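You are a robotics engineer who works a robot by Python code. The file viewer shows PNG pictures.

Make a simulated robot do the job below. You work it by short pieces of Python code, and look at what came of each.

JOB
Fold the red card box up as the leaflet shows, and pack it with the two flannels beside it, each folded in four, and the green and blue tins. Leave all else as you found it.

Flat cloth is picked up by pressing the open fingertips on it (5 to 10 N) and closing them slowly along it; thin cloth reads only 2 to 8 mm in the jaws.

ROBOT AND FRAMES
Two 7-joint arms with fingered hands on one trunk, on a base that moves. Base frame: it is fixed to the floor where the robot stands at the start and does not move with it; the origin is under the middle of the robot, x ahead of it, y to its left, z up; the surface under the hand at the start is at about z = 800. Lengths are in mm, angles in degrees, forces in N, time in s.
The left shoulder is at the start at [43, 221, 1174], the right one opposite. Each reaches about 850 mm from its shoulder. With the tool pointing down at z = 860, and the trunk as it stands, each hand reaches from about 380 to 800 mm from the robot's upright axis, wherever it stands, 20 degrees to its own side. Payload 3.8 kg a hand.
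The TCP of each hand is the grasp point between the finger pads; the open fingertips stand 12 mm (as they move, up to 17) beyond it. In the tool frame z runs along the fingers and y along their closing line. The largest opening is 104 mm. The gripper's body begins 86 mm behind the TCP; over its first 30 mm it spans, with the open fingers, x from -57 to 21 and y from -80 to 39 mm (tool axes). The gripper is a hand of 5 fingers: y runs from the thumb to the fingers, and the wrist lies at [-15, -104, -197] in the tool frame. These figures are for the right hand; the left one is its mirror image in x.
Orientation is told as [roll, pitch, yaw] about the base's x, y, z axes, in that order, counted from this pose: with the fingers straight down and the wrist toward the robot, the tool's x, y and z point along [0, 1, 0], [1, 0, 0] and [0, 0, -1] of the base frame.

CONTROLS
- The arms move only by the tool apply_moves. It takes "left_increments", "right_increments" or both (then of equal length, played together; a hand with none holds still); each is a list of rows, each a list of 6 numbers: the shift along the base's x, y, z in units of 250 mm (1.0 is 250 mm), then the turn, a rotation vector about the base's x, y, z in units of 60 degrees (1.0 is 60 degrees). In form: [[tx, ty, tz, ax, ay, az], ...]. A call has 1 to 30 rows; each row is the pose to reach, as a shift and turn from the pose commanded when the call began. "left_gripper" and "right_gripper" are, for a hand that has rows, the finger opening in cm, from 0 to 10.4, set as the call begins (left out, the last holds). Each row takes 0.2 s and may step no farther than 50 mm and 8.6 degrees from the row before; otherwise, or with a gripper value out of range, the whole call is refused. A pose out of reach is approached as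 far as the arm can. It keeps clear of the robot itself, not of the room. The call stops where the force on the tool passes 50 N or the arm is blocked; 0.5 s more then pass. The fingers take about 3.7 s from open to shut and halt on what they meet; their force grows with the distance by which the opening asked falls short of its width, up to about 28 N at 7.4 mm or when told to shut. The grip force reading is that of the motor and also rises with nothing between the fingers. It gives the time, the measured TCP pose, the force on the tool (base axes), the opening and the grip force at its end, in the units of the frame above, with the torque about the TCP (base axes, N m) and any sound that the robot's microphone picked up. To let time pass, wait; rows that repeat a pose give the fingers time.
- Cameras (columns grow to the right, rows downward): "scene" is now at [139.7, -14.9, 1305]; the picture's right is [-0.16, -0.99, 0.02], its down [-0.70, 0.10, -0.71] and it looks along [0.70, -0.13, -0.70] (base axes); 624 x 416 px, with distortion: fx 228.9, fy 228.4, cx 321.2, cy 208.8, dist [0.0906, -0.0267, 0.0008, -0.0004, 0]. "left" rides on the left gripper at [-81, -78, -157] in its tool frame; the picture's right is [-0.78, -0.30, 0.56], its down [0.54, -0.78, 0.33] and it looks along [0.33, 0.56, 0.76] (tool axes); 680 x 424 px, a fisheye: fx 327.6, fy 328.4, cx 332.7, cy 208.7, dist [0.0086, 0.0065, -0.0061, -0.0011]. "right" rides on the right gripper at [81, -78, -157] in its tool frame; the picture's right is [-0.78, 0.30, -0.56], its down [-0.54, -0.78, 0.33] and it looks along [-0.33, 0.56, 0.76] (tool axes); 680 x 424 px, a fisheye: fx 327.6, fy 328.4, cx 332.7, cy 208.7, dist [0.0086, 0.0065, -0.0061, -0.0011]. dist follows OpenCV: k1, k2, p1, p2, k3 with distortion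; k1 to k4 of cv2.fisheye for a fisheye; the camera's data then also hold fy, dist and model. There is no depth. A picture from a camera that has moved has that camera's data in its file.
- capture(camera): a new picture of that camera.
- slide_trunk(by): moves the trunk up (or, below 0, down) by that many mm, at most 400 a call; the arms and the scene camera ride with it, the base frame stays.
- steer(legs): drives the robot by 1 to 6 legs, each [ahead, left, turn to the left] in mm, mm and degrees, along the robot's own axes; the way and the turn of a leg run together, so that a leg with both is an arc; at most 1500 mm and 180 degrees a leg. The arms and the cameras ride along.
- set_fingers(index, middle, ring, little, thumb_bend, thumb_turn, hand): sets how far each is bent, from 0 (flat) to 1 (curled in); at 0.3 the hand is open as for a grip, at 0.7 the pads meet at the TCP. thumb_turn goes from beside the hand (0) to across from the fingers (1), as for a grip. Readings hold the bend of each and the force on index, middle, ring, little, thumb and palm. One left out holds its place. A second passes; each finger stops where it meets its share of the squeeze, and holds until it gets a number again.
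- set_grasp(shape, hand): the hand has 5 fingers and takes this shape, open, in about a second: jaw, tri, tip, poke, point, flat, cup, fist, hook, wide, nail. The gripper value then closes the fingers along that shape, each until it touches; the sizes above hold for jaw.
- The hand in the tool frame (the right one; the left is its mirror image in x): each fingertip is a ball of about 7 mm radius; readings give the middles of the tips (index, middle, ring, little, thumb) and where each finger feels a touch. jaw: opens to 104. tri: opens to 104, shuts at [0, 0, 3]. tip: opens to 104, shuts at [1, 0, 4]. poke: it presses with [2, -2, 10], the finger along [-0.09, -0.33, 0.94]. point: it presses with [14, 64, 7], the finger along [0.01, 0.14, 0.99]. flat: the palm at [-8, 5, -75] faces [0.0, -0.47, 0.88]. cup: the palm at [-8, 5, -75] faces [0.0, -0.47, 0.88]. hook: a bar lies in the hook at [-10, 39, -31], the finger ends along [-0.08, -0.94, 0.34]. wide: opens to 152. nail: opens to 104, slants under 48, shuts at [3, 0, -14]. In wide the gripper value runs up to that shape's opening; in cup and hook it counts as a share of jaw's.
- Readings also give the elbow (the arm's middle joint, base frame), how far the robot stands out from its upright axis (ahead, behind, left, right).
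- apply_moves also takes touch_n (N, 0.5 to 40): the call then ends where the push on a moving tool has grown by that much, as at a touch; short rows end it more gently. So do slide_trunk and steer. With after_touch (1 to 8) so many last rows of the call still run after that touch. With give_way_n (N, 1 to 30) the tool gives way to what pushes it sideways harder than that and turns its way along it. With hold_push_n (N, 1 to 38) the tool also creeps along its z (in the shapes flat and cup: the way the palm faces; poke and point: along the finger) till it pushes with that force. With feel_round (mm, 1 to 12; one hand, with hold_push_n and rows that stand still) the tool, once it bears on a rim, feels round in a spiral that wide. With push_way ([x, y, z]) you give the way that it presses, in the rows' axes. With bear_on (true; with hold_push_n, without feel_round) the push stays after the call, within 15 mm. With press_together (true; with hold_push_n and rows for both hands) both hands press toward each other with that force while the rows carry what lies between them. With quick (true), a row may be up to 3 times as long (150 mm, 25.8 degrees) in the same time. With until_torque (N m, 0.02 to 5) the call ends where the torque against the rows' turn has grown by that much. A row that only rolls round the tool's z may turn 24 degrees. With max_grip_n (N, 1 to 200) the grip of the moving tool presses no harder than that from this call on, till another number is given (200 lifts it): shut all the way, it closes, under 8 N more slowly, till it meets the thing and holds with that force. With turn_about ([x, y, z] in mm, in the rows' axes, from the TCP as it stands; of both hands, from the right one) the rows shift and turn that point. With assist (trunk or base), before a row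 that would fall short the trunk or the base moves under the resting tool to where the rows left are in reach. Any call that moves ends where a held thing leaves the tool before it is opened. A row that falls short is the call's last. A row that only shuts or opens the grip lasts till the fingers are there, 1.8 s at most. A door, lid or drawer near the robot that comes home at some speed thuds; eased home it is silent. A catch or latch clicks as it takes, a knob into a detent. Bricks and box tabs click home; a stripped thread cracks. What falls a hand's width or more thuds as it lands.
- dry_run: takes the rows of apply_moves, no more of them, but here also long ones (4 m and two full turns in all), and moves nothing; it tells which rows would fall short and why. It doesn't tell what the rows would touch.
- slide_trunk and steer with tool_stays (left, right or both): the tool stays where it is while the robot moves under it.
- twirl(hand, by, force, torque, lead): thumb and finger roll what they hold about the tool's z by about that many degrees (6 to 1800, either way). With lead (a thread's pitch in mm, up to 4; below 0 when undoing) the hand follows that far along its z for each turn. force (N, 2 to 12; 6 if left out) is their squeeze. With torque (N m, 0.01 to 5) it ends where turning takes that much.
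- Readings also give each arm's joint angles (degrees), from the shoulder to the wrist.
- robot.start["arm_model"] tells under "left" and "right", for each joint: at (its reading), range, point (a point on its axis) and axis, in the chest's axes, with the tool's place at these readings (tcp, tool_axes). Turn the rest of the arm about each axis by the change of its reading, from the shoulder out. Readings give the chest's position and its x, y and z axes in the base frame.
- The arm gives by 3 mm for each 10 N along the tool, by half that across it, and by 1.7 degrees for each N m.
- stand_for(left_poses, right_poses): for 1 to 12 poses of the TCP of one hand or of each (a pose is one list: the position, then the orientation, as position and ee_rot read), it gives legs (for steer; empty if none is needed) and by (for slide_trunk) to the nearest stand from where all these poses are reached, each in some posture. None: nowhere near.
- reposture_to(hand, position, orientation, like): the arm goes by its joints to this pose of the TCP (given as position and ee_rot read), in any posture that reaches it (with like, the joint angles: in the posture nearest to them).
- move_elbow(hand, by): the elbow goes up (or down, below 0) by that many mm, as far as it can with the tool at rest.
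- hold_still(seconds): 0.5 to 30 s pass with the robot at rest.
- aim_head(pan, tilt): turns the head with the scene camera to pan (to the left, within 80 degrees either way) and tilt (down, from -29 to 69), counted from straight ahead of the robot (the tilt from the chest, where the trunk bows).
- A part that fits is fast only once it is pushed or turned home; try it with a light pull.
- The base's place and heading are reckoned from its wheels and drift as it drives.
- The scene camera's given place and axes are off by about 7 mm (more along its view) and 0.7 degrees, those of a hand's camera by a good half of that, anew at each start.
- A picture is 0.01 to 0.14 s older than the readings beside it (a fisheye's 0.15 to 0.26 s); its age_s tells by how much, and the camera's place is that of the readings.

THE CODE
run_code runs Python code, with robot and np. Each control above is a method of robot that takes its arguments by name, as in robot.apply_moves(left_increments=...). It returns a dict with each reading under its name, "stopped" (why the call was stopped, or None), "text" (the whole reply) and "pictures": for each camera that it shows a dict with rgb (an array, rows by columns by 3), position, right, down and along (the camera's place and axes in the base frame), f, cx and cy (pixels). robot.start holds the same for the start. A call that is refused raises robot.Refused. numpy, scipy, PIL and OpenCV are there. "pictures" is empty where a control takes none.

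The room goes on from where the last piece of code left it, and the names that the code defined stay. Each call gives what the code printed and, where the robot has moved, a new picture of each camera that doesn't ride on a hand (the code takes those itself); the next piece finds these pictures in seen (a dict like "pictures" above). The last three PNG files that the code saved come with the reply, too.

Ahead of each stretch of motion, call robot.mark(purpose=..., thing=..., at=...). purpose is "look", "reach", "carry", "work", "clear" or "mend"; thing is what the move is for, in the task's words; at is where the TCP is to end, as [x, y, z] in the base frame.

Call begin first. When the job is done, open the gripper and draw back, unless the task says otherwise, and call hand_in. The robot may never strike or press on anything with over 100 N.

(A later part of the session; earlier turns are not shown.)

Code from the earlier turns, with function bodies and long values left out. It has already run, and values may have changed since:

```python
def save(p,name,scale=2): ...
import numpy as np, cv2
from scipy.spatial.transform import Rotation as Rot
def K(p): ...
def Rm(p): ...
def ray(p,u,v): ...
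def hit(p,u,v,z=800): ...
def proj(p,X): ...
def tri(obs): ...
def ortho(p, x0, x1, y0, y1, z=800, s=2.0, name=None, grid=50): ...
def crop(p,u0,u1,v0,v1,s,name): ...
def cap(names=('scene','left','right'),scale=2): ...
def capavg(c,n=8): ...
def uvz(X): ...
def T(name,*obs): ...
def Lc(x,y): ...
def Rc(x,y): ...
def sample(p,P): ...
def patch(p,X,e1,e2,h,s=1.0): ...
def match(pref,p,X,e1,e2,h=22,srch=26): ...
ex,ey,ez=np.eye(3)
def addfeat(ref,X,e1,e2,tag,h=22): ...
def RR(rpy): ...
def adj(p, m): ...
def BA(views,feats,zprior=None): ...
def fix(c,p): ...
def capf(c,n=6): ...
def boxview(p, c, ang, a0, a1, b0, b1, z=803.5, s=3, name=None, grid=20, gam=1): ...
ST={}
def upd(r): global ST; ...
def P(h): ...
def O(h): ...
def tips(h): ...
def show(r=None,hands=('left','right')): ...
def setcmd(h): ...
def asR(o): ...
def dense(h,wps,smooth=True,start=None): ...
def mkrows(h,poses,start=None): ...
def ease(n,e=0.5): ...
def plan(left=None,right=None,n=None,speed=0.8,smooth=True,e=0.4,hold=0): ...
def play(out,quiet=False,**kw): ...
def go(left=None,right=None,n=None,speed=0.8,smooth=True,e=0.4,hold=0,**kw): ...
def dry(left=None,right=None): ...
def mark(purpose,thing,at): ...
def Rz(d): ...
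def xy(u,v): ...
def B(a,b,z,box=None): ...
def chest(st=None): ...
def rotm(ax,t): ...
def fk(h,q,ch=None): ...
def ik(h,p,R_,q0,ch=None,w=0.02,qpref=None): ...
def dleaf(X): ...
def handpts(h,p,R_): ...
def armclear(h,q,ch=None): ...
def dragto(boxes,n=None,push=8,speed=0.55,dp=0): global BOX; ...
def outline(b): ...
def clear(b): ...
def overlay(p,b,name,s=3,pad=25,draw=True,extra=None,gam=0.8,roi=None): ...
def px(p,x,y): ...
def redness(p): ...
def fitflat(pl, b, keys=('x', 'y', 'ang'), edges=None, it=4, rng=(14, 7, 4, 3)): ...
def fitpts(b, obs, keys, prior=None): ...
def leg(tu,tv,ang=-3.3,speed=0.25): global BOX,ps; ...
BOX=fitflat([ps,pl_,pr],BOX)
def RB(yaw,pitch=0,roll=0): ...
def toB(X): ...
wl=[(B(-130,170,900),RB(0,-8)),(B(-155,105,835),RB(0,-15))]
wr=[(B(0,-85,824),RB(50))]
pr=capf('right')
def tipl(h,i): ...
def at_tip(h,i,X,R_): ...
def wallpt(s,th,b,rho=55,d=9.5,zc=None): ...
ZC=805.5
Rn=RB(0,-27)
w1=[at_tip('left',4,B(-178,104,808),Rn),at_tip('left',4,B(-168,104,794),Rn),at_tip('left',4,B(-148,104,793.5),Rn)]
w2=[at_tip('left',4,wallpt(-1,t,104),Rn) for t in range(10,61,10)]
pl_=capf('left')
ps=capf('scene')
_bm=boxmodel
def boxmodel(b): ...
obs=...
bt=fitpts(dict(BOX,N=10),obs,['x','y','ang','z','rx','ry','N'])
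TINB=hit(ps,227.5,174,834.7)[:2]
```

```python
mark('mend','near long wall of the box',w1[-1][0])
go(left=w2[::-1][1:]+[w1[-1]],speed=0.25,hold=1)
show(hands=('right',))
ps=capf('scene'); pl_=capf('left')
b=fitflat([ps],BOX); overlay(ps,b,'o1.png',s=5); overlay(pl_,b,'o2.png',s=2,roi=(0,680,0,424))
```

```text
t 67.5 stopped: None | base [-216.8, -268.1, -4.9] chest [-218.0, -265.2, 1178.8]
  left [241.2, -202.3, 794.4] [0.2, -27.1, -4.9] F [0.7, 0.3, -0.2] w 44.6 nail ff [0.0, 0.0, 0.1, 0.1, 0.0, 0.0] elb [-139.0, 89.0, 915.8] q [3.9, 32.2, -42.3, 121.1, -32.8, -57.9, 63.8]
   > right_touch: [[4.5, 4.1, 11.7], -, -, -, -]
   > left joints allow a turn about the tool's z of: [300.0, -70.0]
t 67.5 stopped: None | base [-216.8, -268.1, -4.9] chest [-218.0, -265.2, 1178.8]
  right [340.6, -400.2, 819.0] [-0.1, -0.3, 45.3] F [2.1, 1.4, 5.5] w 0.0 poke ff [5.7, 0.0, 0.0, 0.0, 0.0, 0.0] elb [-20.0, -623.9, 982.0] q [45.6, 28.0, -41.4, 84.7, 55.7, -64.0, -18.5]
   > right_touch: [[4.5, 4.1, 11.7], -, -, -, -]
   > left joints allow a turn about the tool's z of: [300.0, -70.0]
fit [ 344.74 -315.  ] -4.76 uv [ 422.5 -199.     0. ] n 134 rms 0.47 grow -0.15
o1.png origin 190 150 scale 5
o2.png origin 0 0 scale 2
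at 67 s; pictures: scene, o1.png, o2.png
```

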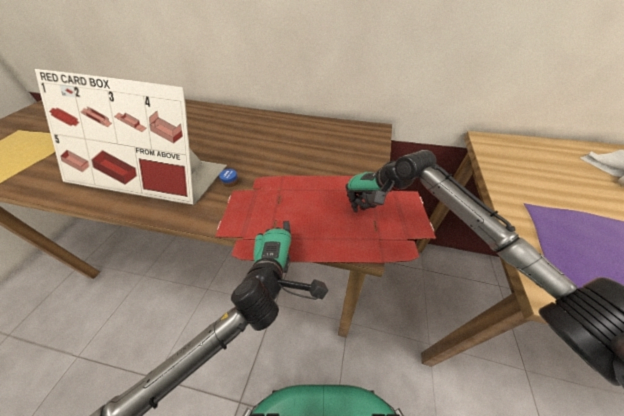

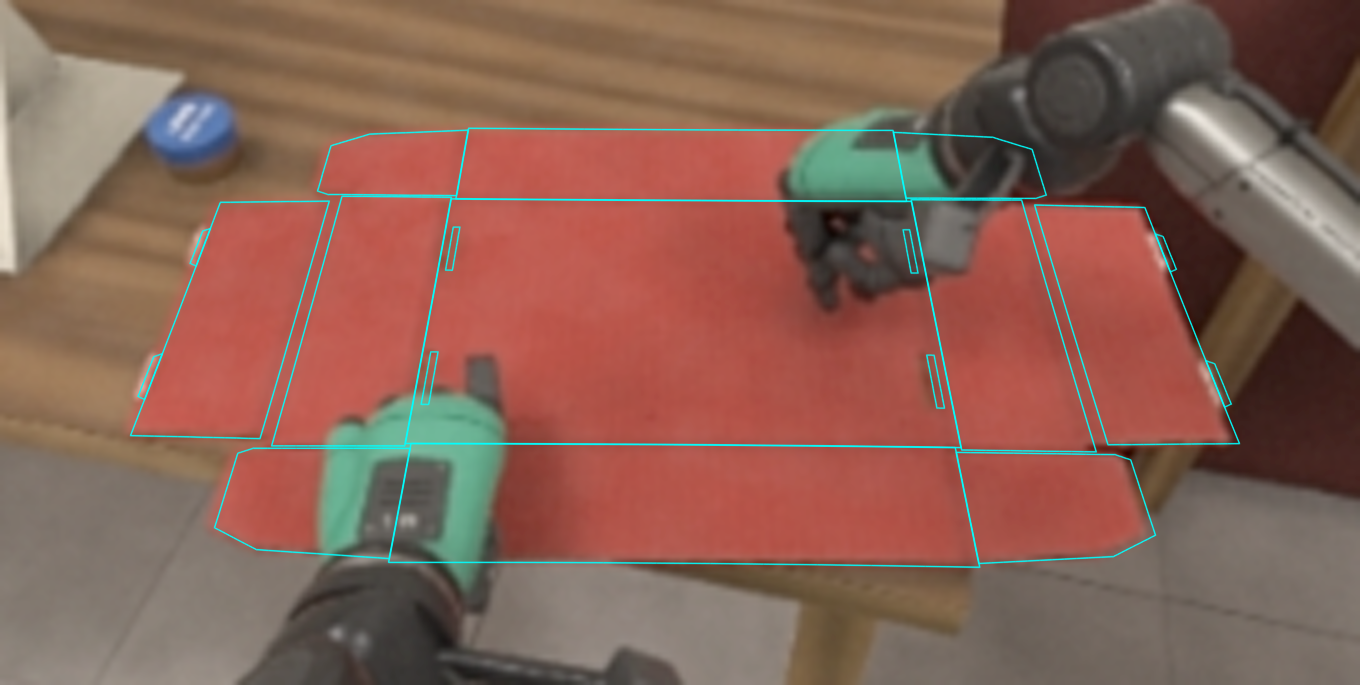

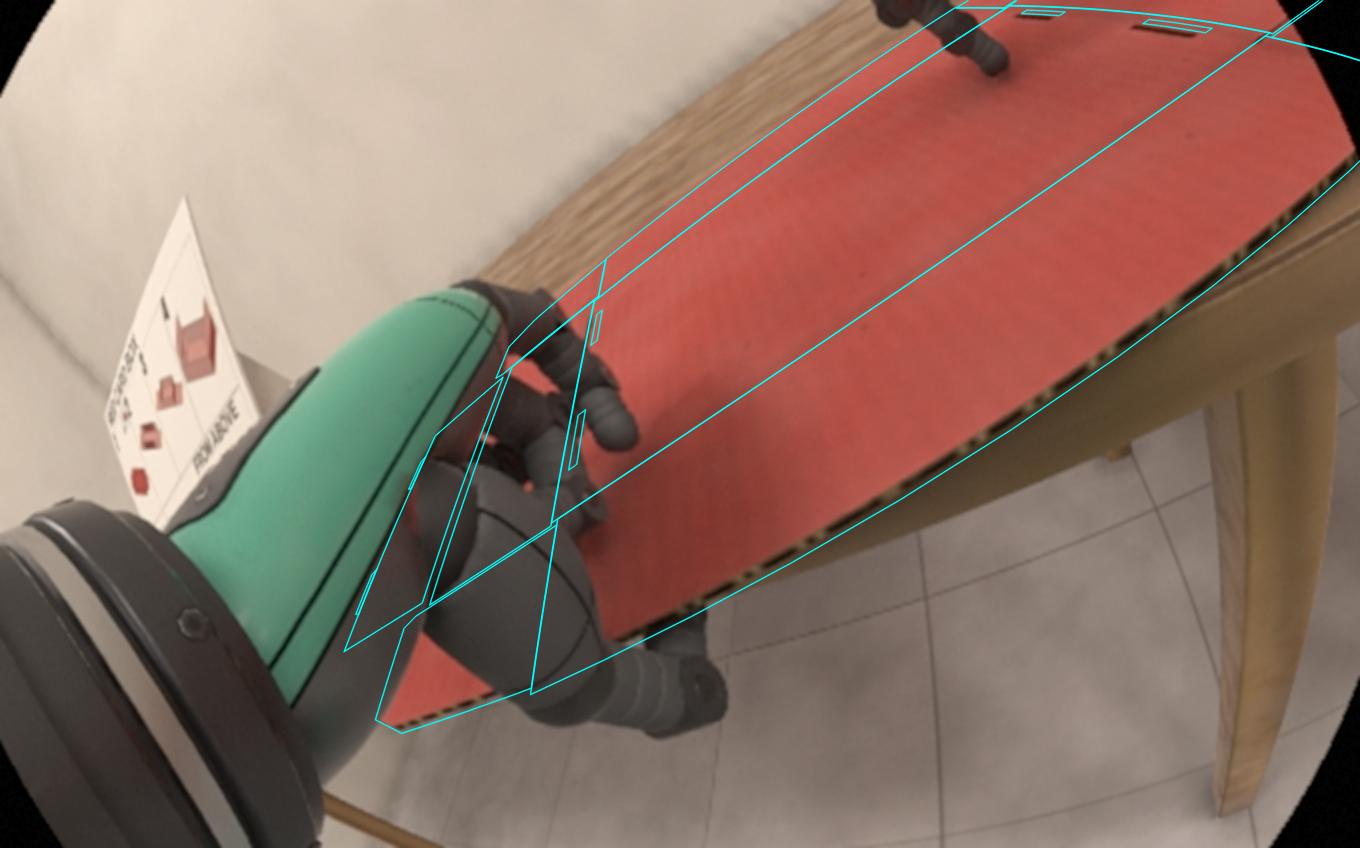

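```python
BOX=dict(c=np.array([346.8,-315.0]),ang=-4.76)
setcmd('right')
wr=[(P('right')+[0,0,9],None),(B(-25,-25,830),RB(72)),(B(-35,-8,822),RB(80))]
dry(right=wr)
go(right=wr,speed=0.6,quiet=True)
go(right=[(B(-35,-8,815),None)],n=2,hold=3,hold_push_n=24,bear_on=True)
mark('work','near long wall of the box',at_tip('left',4,wallpt(-1,110,104),Rn)[0])
go(left=[at_tip('left',4,wallpt(-1,t,100),Rn) for t in (10,20,30,40)],speed=0.2,hold=2); show(hands=('right',))
ps=capf('scene'); pl_=capf('left')
b=dict(BOX,N=40); overlay(ps,b,'o1.png',s=5); overlay(pl_,b,'o2.png',s=2,roi=(0,680,0,424))
```

```text
dry: every row is in reach
right fingertips at the last pose, as now bent (base frame): [[309.0, -320.0, 814.0], [318.0, -328.0, 864.0], [333.0, -335.0, 872.0], [345.0, -339.0, 879.0], [304.0, -324.0, 858.0]]
t 70.8 stopped: None | base [-216.8, -268.2, -4.9] chest [-220.3, -265.3, 1178.9]
  right [311.5, -320.8, 818.3] [-0.5, -0.5, 75.5] F [-0.5, 0.9, 26.6] w 0.0 poke ff [26.4, 0.0, 0.0, 0.1, 0.0, 0.1] elb [11.0, -581.9, 988.0] q [51.1, 19.3, -46.4, 76.2, 68.9, -71.2, -46.4]
   > left_mean force: [0.72, 0.2, -0.24]
   > right_mean force: [0.15, 1.79, 25.67]
   > right_touch: [[4.8, 1.6, 9.1], -, -, -, -]
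   > right joints allow a turn about the tool's z of: [170.0, -50.0]
t 72.5 stopped: None | base [-216.8, -268.2, -4.9] chest [-219.8, -265.1, 1178.8]
  left [247.7, -204.7, 832.6] [0.2, -27.5, -5.0] F [-0.3, 2.2, -7.6] w 44.1 nail ff [0.1, 0.0, 0.0, 0.0, 6.8, 0.0] elb [-124.2, 90.0, 918.2] q [7.0, 32.5, -41.5, 125.5, -27.9, -62.5, 59.3]
   > left_mean force: [-0.33, 2.4, -7.61]
   > left_touch: [-, -, -, -, [-2.1, -24.1, -16.3]]
   > right_mean force: [-0.65, 0.03, 25.71]
   > right_touch: [[4.8, 0.7, 10.2], -, -, -, -]
   > left joints allow a turn about the tool's z of: [300.0, -80.0]
t 72.5 stopped: None | base [-216.8, -268.2, -4.9] chest [-219.8, -265.1, 1178.8]
  right [311.7, -321.1, 818.7] [-0.5, -0.4, 75.5] F [-0.6, -0.2, 26.3] w 0.0 poke ff [25.4, 0.1, 0.0, 0.0, 0.0, 0.1] elb [11.0, -583.0, 988.1] q [51.1, 19.3, -46.4, 76.3, 68.9, -71.3, -46.3]
   > left_mean force: [-0.33, 2.4, -7.61]
   > left_touch: [-, -, -, -, [-2.1, -24.1, -16.3]]
   > right_mean force: [-0.65, 0.03, 25.71]
   > right_touch: [[4.8, 0.7, 10.2], -, -, -, -]
   > left joints allow a turn about the tool's z of: [300.0, -80.0]
o1.png origin 190 149 scale 5
o2.png origin 0 0 scale 2
at 73 s; pictures: scene, o1.png, o2.png
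```

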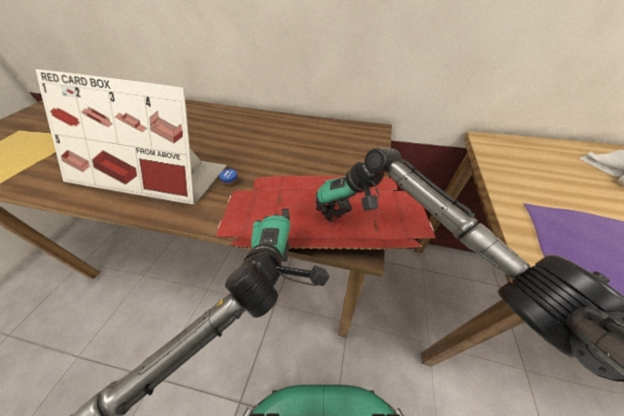

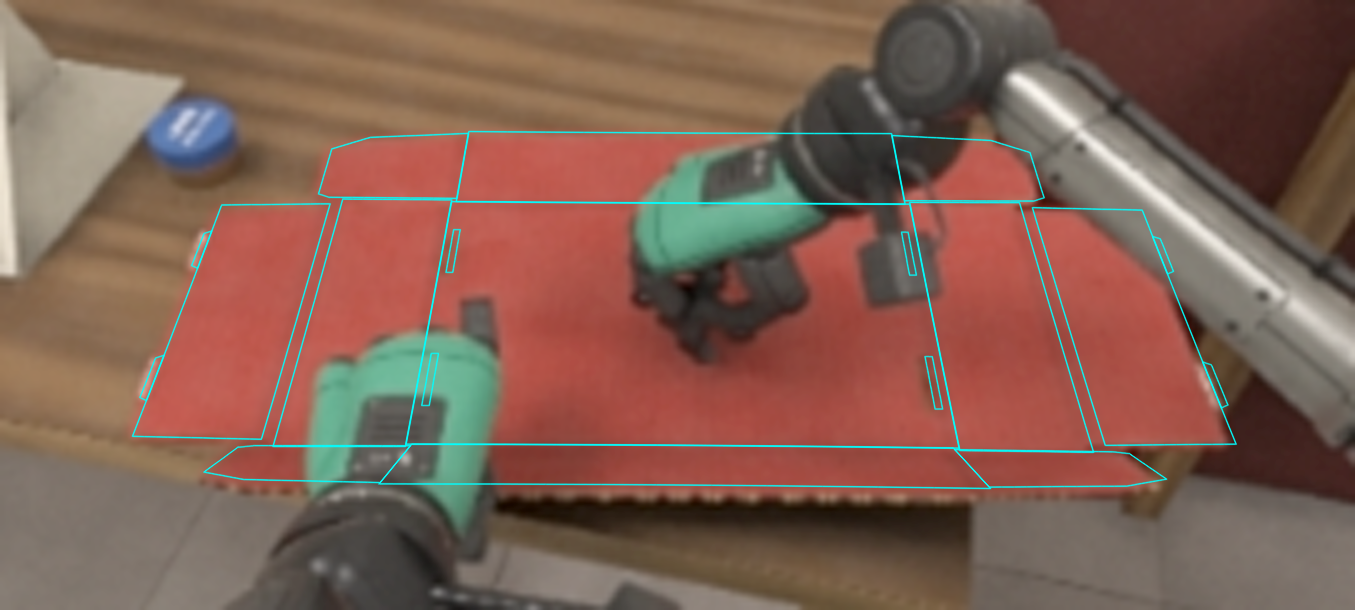

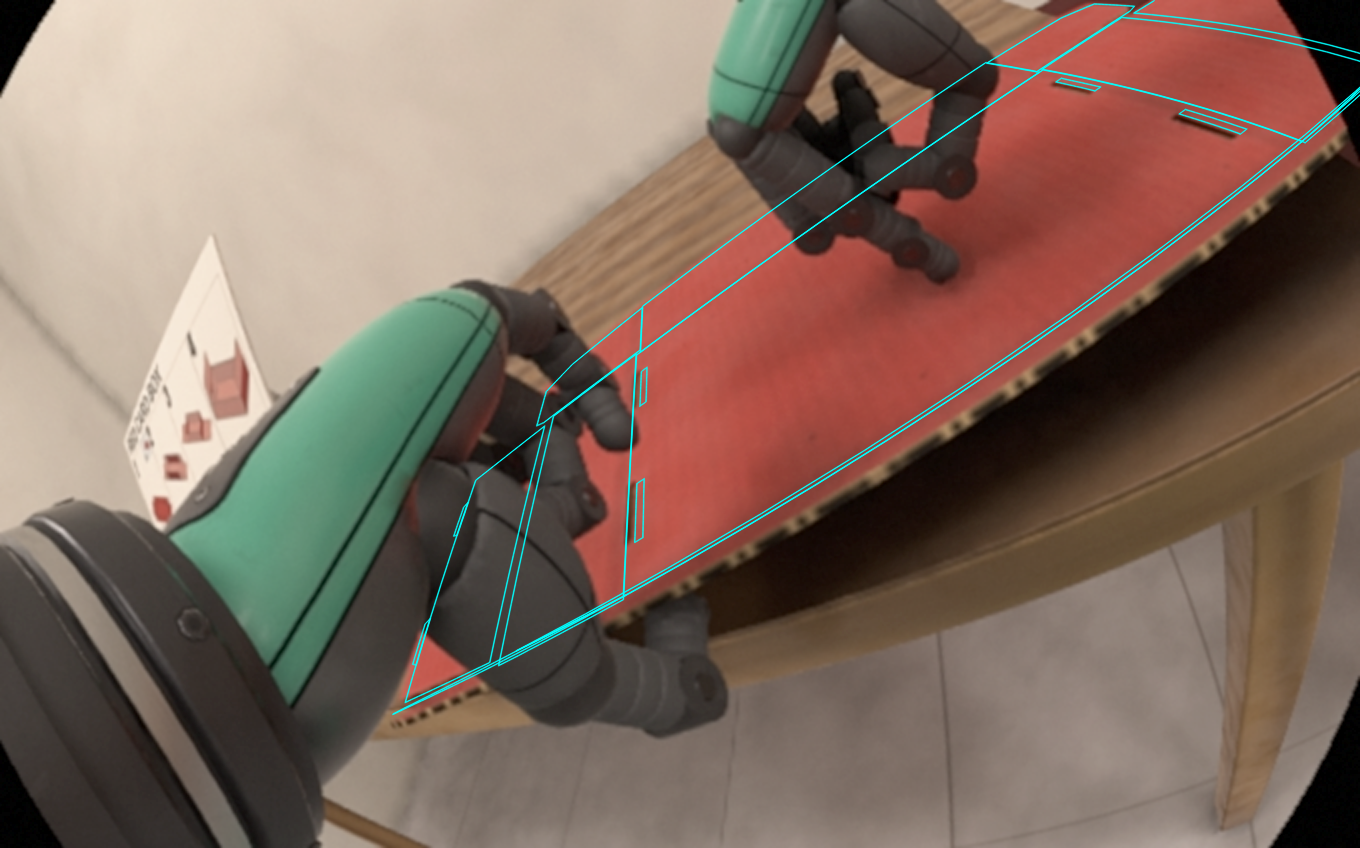

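```python
go(left=[at_tip('left',4,wallpt(-1,t,100,rho=56,d=9),Rn) for t in (50,60,70,80,90,100,108,114)],speed=0.22,hold=2); show(hands=('right',))
ps=capf('scene'); pl_=capf('left'); pr=capf('right')
b=dict(BOX,N=110); overlay(ps,b,'o1.png',s=5); overlay(pl_,b,'o2.png',s=2,roi=(0,680,0,424));overlay(pr,b,'o3.png',s=2,roi=(0,680,0,424))
print(toB(tips('left')))
```

```text
t 74.7 stopped: None | base [-216.8, -268.2, -4.9] chest [-220.8, -265.9, 1179.2]
  left [307.9, -211.3, 865.0] [0.0, -27.5, -4.8] F [-2.7, 0.8, 1.0] w 44.3 nail ff [0.0, 0.1, 0.0, 0.0, 3.7, 0.0] elb [-74.9, 68.1, 918.9] q [18.0, 28.4, -39.4, 118.9, -18.2, -63.6, 53.1]
   > left_mean force: [-3.5, 0.92, 0.01]
   > left_touch: [-, -, -, -, [1.6, -24.9, -7.2]]
   > right_mean force: [0.98, -4.01, 26.87]
   > right_touch: [[5.2, 5.0, 10.6], -, -, -, -]
   > left joints allow a turn about the tool's z of: [270.0, -80.0]
t 74.7 stopped: None | base [-216.8, -268.2, -4.9] chest [-220.8, -265.9, 1179.2]
  right [312.2, -323.5, 819.5] [-0.7, -0.5, 75.4] F [1.0, -4.0, 26.9] w 0.0 poke ff [28.2, 0.0, 0.0, 0.0, 0.1, 0.0] elb [10.0, -583.1, 987.9] q [51.1, 19.5, -46.3, 76.3, 68.9, -71.2, -46.5]
   > left_mean force: [-3.5, 0.92, 0.01]
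   > left_touch: [-, -, -, -, [1.6, -24.9, -7.2]]
   > right_mean force: [0.98, -4.01, 26.87]
   > right_touch: [[5.2, 5.0, 10.6], -, -, -, -]
   > left joints allow a turn about the tool's z of: [270.0, -80.0]
o1.png origin 190 149 scale 5
o2.png origin 0 0 scale 2
o3.png origin 0 0 scale 2
[[-28.1  98.4 890.6]
 [-73.  109.  905.4]
 [-79.9 125.3 911.1]
 [-84.2 136.1 914.8]
 [-80.9  98.9 864.7]]
at 75 s; pictures: scene, o1.png, o2.png, o3.png
```

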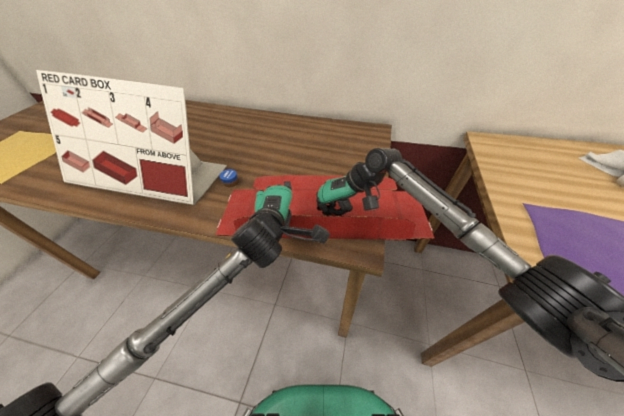

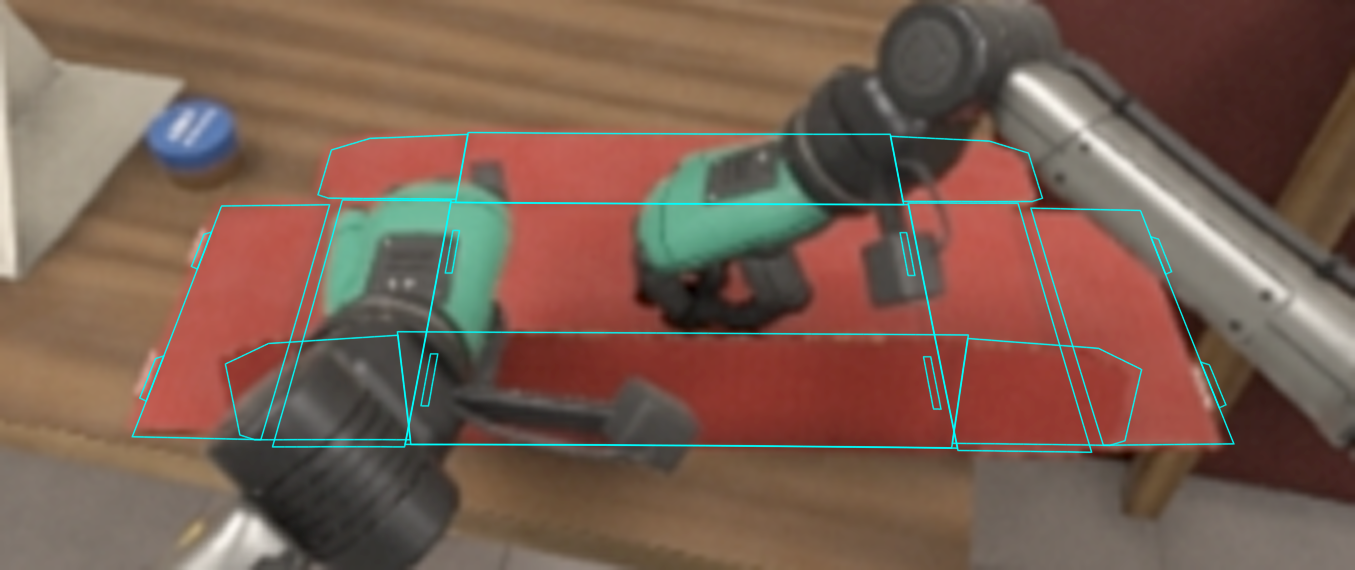

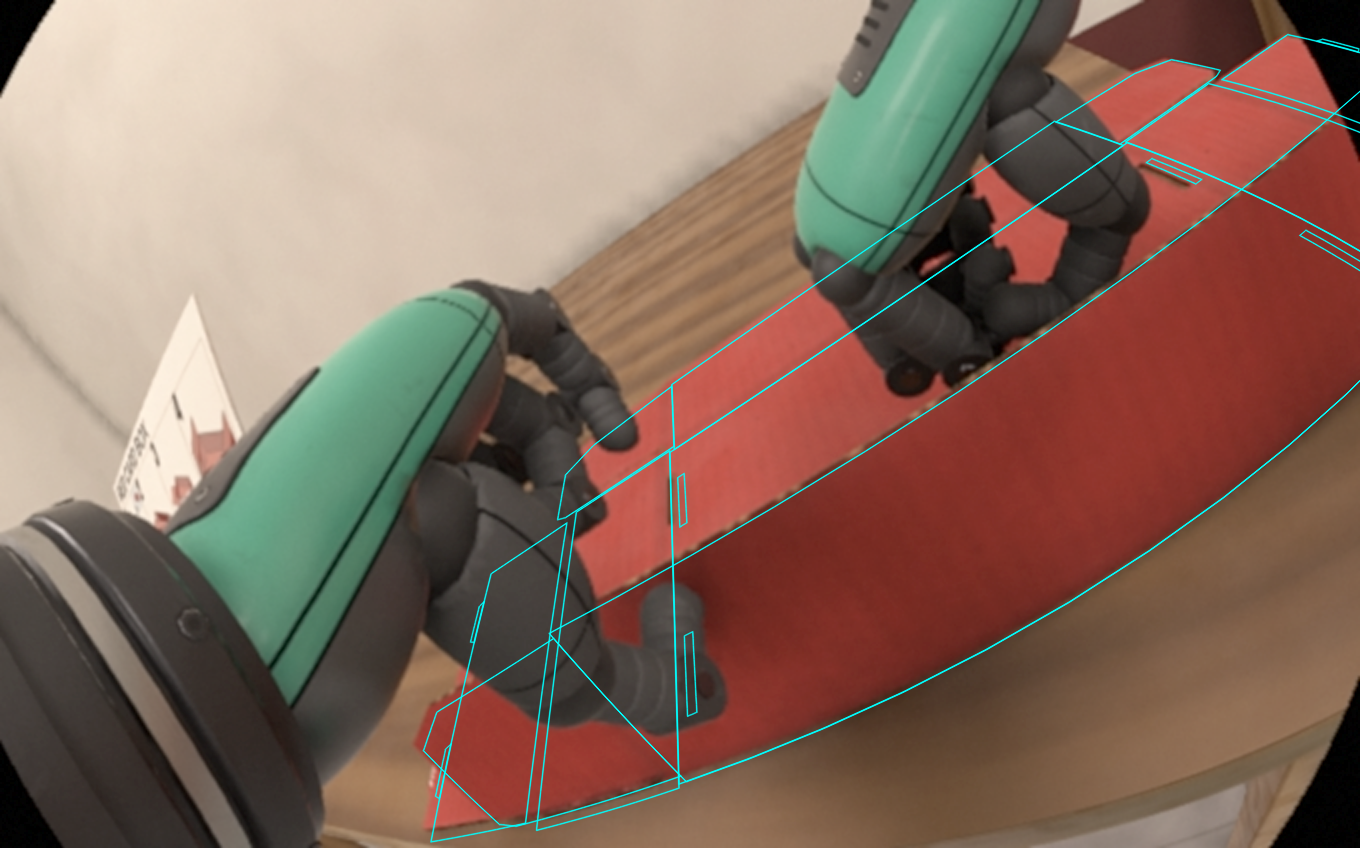

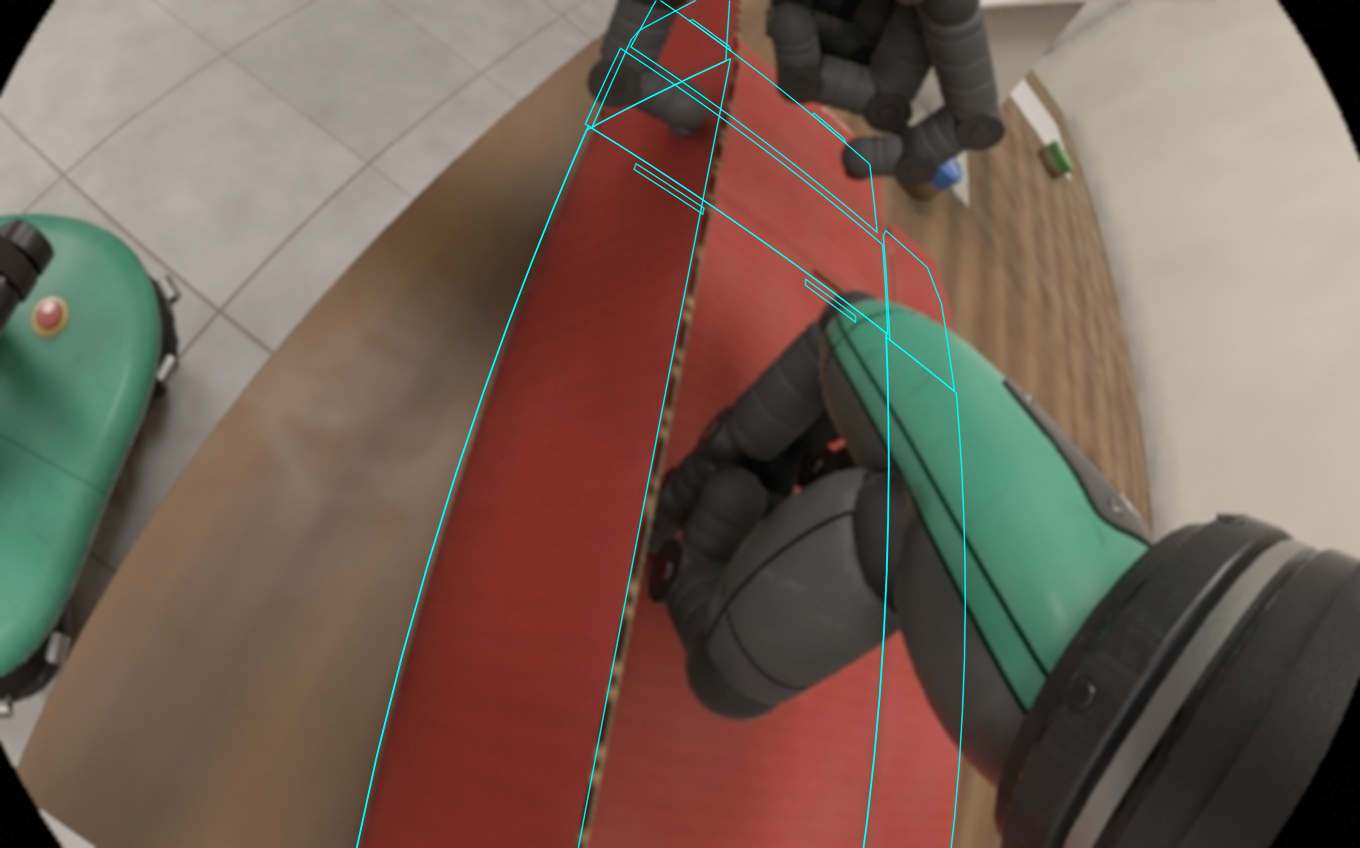

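```python
go(left=[at_tip('left',4,wallpt(-1,t,100,rho=56,d=9),Rn) for t in (100,85,68)],speed=0.25,hold=1)
ps=capf('scene'); pl_=capf('left'); pr=capf('right')
b=dict(BOX,N=80); overlay(pl_,b,'o2.png',s=2,roi=(0,680,0,424));overlay(pr,b,'o3.png',s=2,roi=(0,680,0,424))
print(toB(tips('left')))
```

```text
t 76.9 stopped: None | base [-216.8, -268.2, -4.9] chest [-220.5, -265.8, 1178.8]
  left [267.4, -206.8, 853.6] [0.1, -27.2, -4.8] F [-0.8, 0.3, 0.0] w 44.3 nail ff [0.0, 0.0, 0.1, 0.1, 1.5, 0.0] elb [-104.0, 83.0, 918.0] q [11.6, 31.5, -40.5, 125.0, -22.6, -64.8, 56.1]
   > left_touch: [-, -, -, -, [-0.7, -23.4, -14.9]]
   > right_touch: [[5.6, 4.8, 11.5], -, -, -, -]
   > left joints allow a turn about the tool's z of: [290.0, -80.0]
o2.png origin 0 0 scale 2
o3.png origin 0 0 scale 2
[[ -68.7   99.5  879.1]
 [-113.6  110.1  894.2]
 [-120.4  126.4  899.9]
 [-124.7  137.2  903.7]
 [-121.6  100.   853.5]]
at 77 s; pictures: scene, o2.png, o3.png
```

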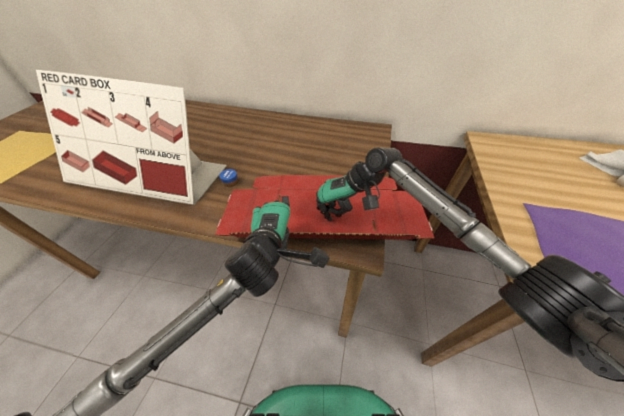

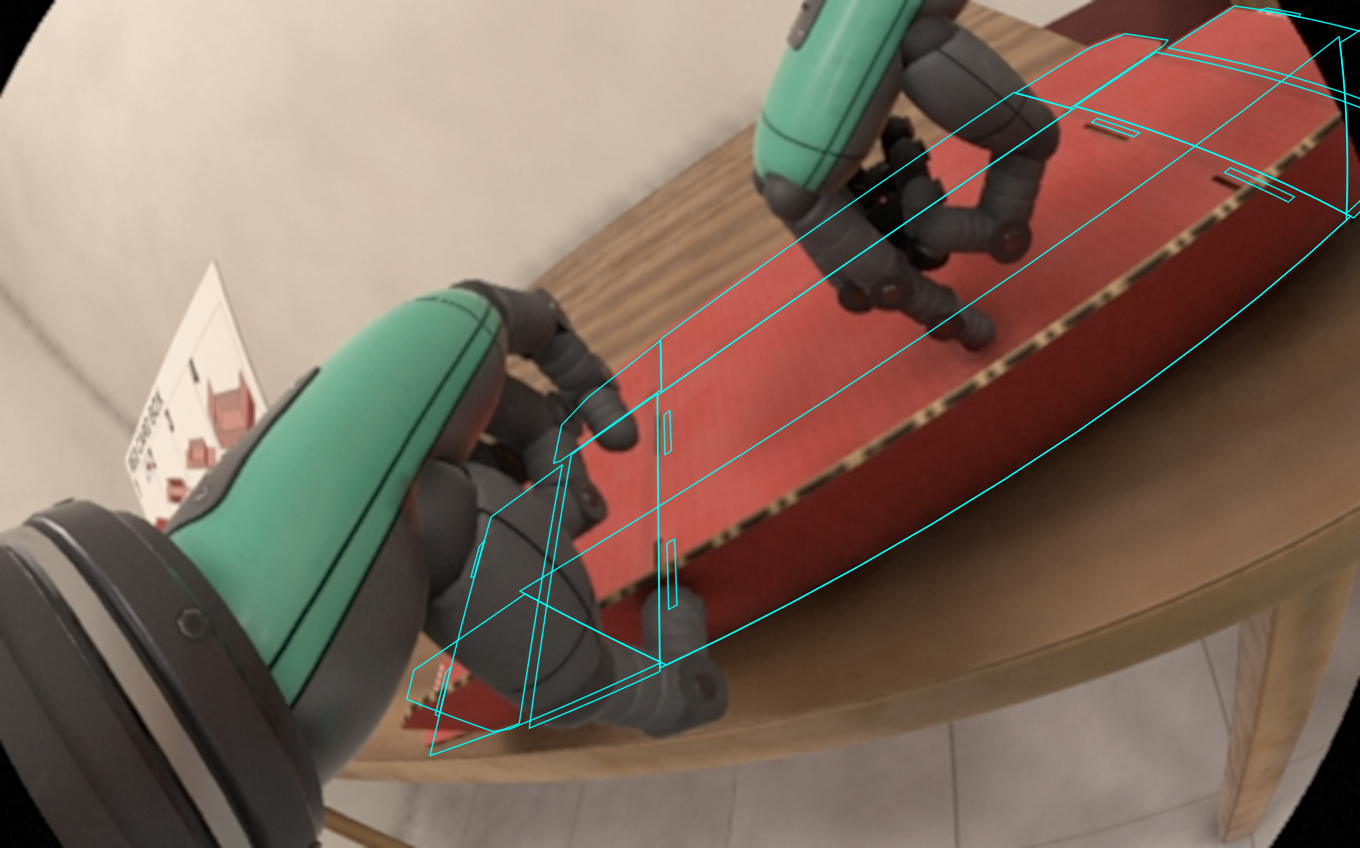

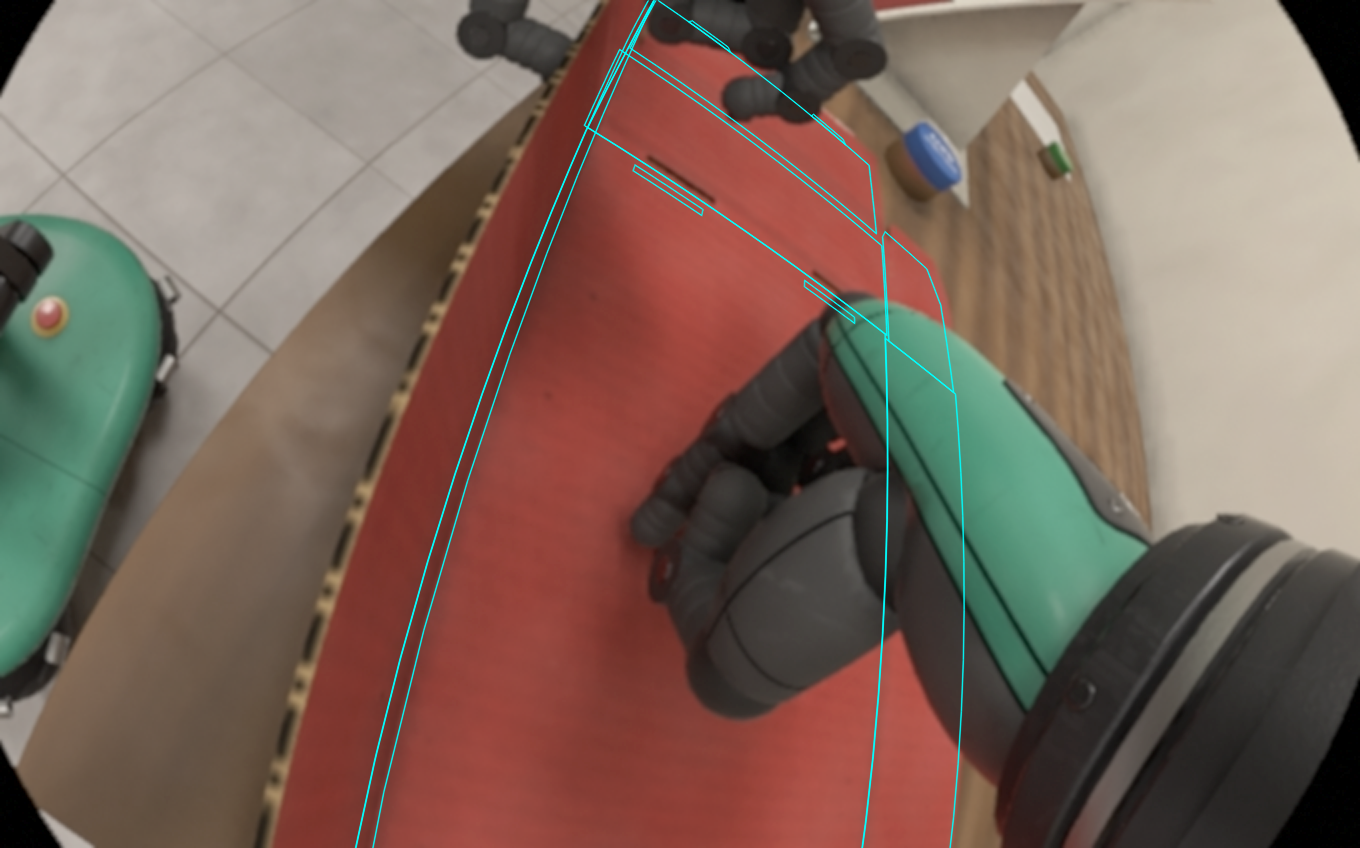

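```python
go(left=[at_tip('left',4,wallpt(-1,t,100,rho=55,d=9),Rn) for t in (55,42,30)],speed=0.25,hold=1)
ps=capf('scene'); pl_=capf('left'); pr=capf('right')
b=dict(BOX,N=40); overlay(pl_,b,'o2.png',s=2,roi=(0,680,0,424));overlay(pr,b,'o3.png',s=2,roi=(0,680,0,424))
print(toB(tips('left')))
```

```text
t 78.9 stopped: None | base [-216.8, -268.1, -4.9] chest [-219.1, -264.5, 1178.6]
  left [245.7, -204.9, 825.5] [0.0, -27.2, -4.8] F [0.9, 0.3, 0.2] w 44.3 nail ff [0.1, 0.1, 0.1, 0.0, 0.0, 0.0] elb [-127.0, 89.0, 917.0] q [6.4, 32.4, -41.7, 124.9, -28.5, -62.0, 60.0]
   > right_touch: [[5.6, -0.8, 8.9], -, -, -, -]
   > left joints allow a turn about the tool's z of: [300.0, -70.0]
o2.png origin 0 0 scale 2
o3.png origin 0 0 scale 2
[[ -90.5   99.6  851. ]
 [-135.3  110.2  866.1]
 [-141.3  126.3  871.2]
 [-146.5  137.4  875.5]
 [-143.4  100.2  825.4]]
at 79 s; pictures: scene, o2.png, o3.png
```

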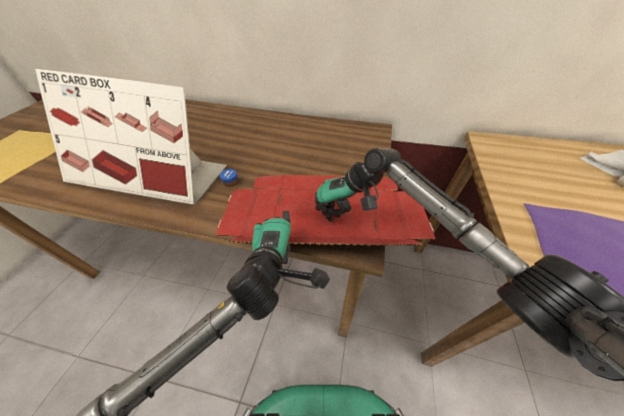

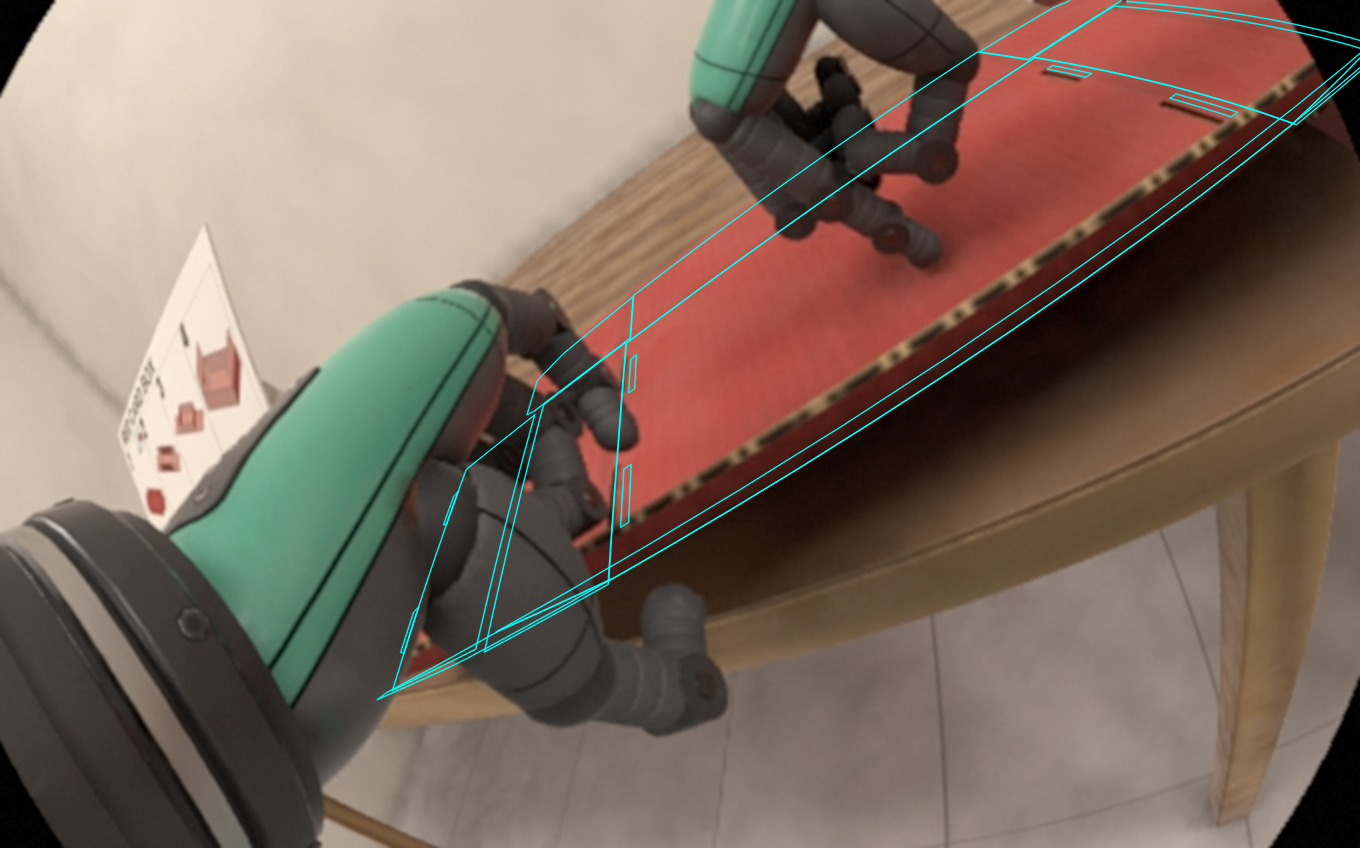

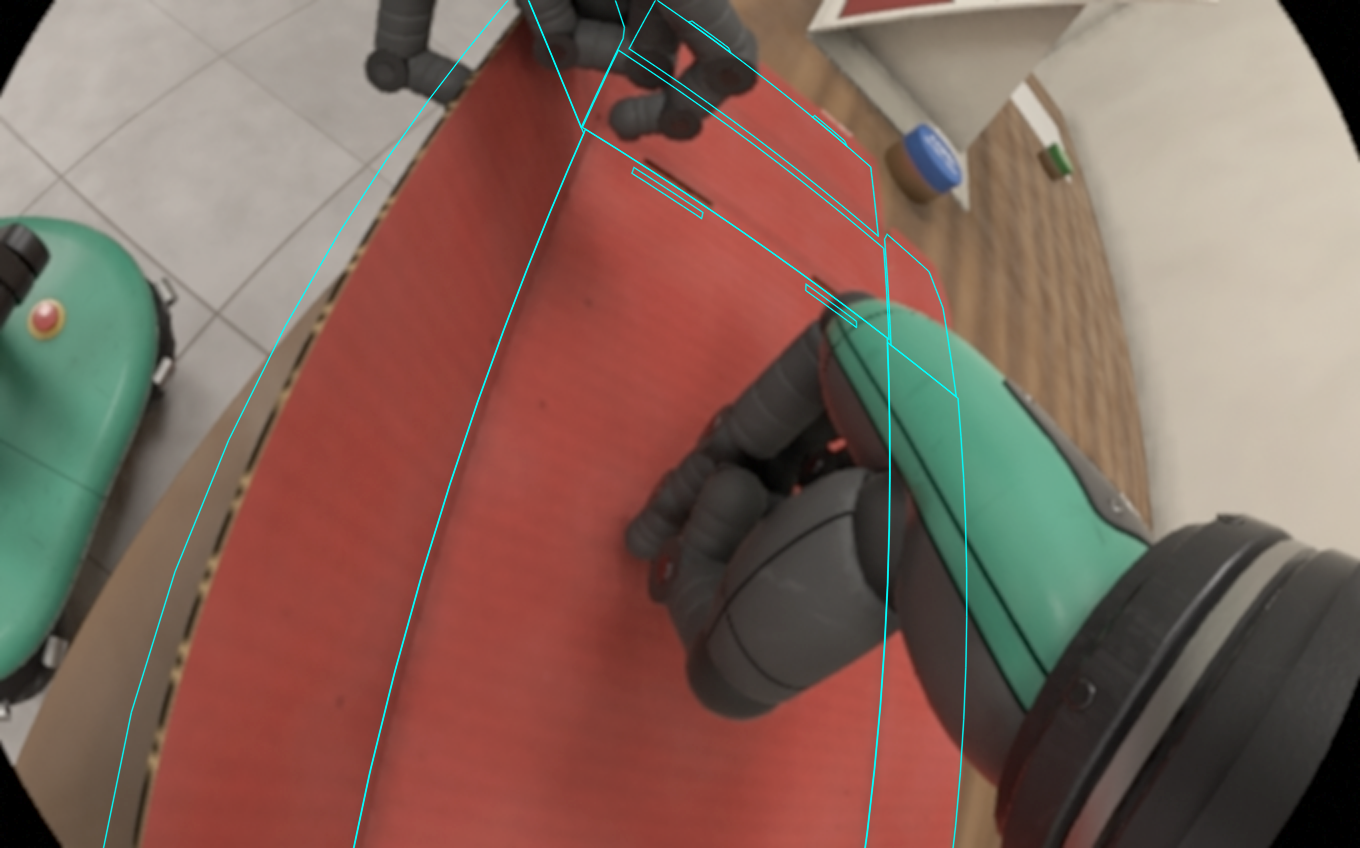

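```python
def edgeangle(obs,hinge,axis,zero,ninety,rad):
    p,u,v=obs; d=ray(p,u,v); o=p['position']-hinge
    o2=np.array([o@zero,o@ninety]); d2=np.array([d@zero,d@ninety])
    A=d2@d2;Bq=2*o2@d2;C=o2@o2-rad**2; D=Bq*Bq-4*A*C
    out=[]
    for t in ((-Bq-np.sqrt(max(D,0)))/2/A,(-Bq+np.sqrt(max(D,0)))/2/A):
        q=o2+t*d2; out.append((round(float(np.degrees(np.arctan2(q[1],q[0]))),1),round(float((o+t*d)@axis))))
    return out
def wallangle(obs,s):
    Rb=Rz(BOX['ang']); return edgeangle(obs,B(s*92,0,ZC-1),Rb[:,1],s*Rb[:,0],ez,68)
print(wallangle(px(pr,240,490),-1),wallangle(px(pl_,950,320),-1))
BOX['c']=BOX['c']+(Rz(BOX['ang'])@[1.5,2.5,0])[:2]
setcmd('right')
go(right=[(P('right')+[0,0,7],None),(B(18,-8,825),RB(80)),(B(20,-8,820),None)],speed=0.5,quiet=True)
go(right=[(B(20,-8,815),None)],n=1,hold=3,hold_push_n=22,bear_on=True)
mark('work','near long wall of the box',at_tip('left',4,wallpt(-1,155,95),Rn)[0])
def Rw(t): return RB(0,np.interp(t,[90,155],[-27,-12]))
def arcN(ts,b=95): return [at_tip('left',4,wallpt(-1,t,b,rho=np.interp(t,[90,155],[55,50]),d=9.5),Rw(t)) for t in ts]
go(left=arcN([45,60,75,90,105,120,135,147,157]),speed=0.27,hold=3); show(hands=('right',))
pl_=capf('left'); pr=capf('right')
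b=dict(BOX,N=155); overlay(pl_,b,'o2.png',s=2,roi=(0,680,0,424));overlay(pr,b,'o3.png',s=2,roi=(0,680,0,424))
```

```text
[(47.7, -47), (-36.6, -28)] [(45.5, 9), (-157.1, -5)]
t 81.3 stopped: None | base [-216.8, -268.2, -4.9] chest [-221.0, -265.3, 1178.7]
  right [363.6, -322.9, 816.6] [0.5, 0.3, 75.1] F [-5.8, -0.9, 26.0] w 0.0 poke ff [26.2, 0.0, 0.0, 0.1, 0.0, 0.1] elb [47.0, -541.1, 1017.0] q [59.8, 10.5, -45.8, 54.8, 70.6, -71.3, -55.5]
   > left_mean force: [0.92, 0.33, 0.35]
   > left_touch: [-, -, [26.5, -8.1, -34.2], -, -]
   > right_mean force: [-6.13, -0.15, 25.88]
   > right_touch: [[6.0, -3.8, 8.3], -, -, -, -]
   > right joints allow a turn about the tool's z of: [150.0, -20.0]
t 84.6 stopped: None | base [-216.9, -268.2, -4.9] chest [-223.3, -265.6, 1179.3]
  left [335.5, -216.3, 836.2] [-0.1, -12.0, -5.1] F [-10.7, 3.8, 15.1] w 44.1 nail ff [0.1, 0.0, 0.0, 0.0, 19.0, 0.0] elb [-28.2, 37.2, 926.8] q [28.3, 22.6, -37.6, 106.0, 0.2, -71.1, 42.7]
   > left_mean force: [-10.9, 3.55, 15.46]
   > left_touch: [-, -, -, -, [3.2, -24.3, -6.5]]
   > right_mean force: [2.05, -3.97, 23.69]
   > right_touch: [[4.5, 2.2, 9.6], -, -, -, -]
   > left joints allow a turn about the tool's z of: [210.0, -110.0]
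t 84.6 stopped: None | base [-216.9, -268.2, -4.9] chest [-223.3, -265.6, 1179.3]
  right [364.1, -325.6, 818.5] [0.0, 0.2, 75.2] F [1.3, -4.7, 24.3] w 0.0 poke ff [25.1, 0.0, 0.1, 0.0, 0.1, 0.0] elb [47.1, -540.8, 1019.1] q [59.9, 10.5, -45.6, 54.3, 70.7, -71.2, -56.2]
   > left_mean force: [-10.9, 3.55, 15.46]
   > left_touch: [-, -, -, -, [3.2, -24.3, -6.5]]
   > right_mean force: [2.05, -3.97, 23.69]
   > right_touch: [[4.5, 2.2, 9.6], -, -, -, -]
   > left joints allow a turn about the tool's z of: [210.0, -110.0]
o2.png origin 0 0 scale 2
o3.png origin 0 0 scale 2
at 85 s; pictures: scene, o2.png, o3.png
```

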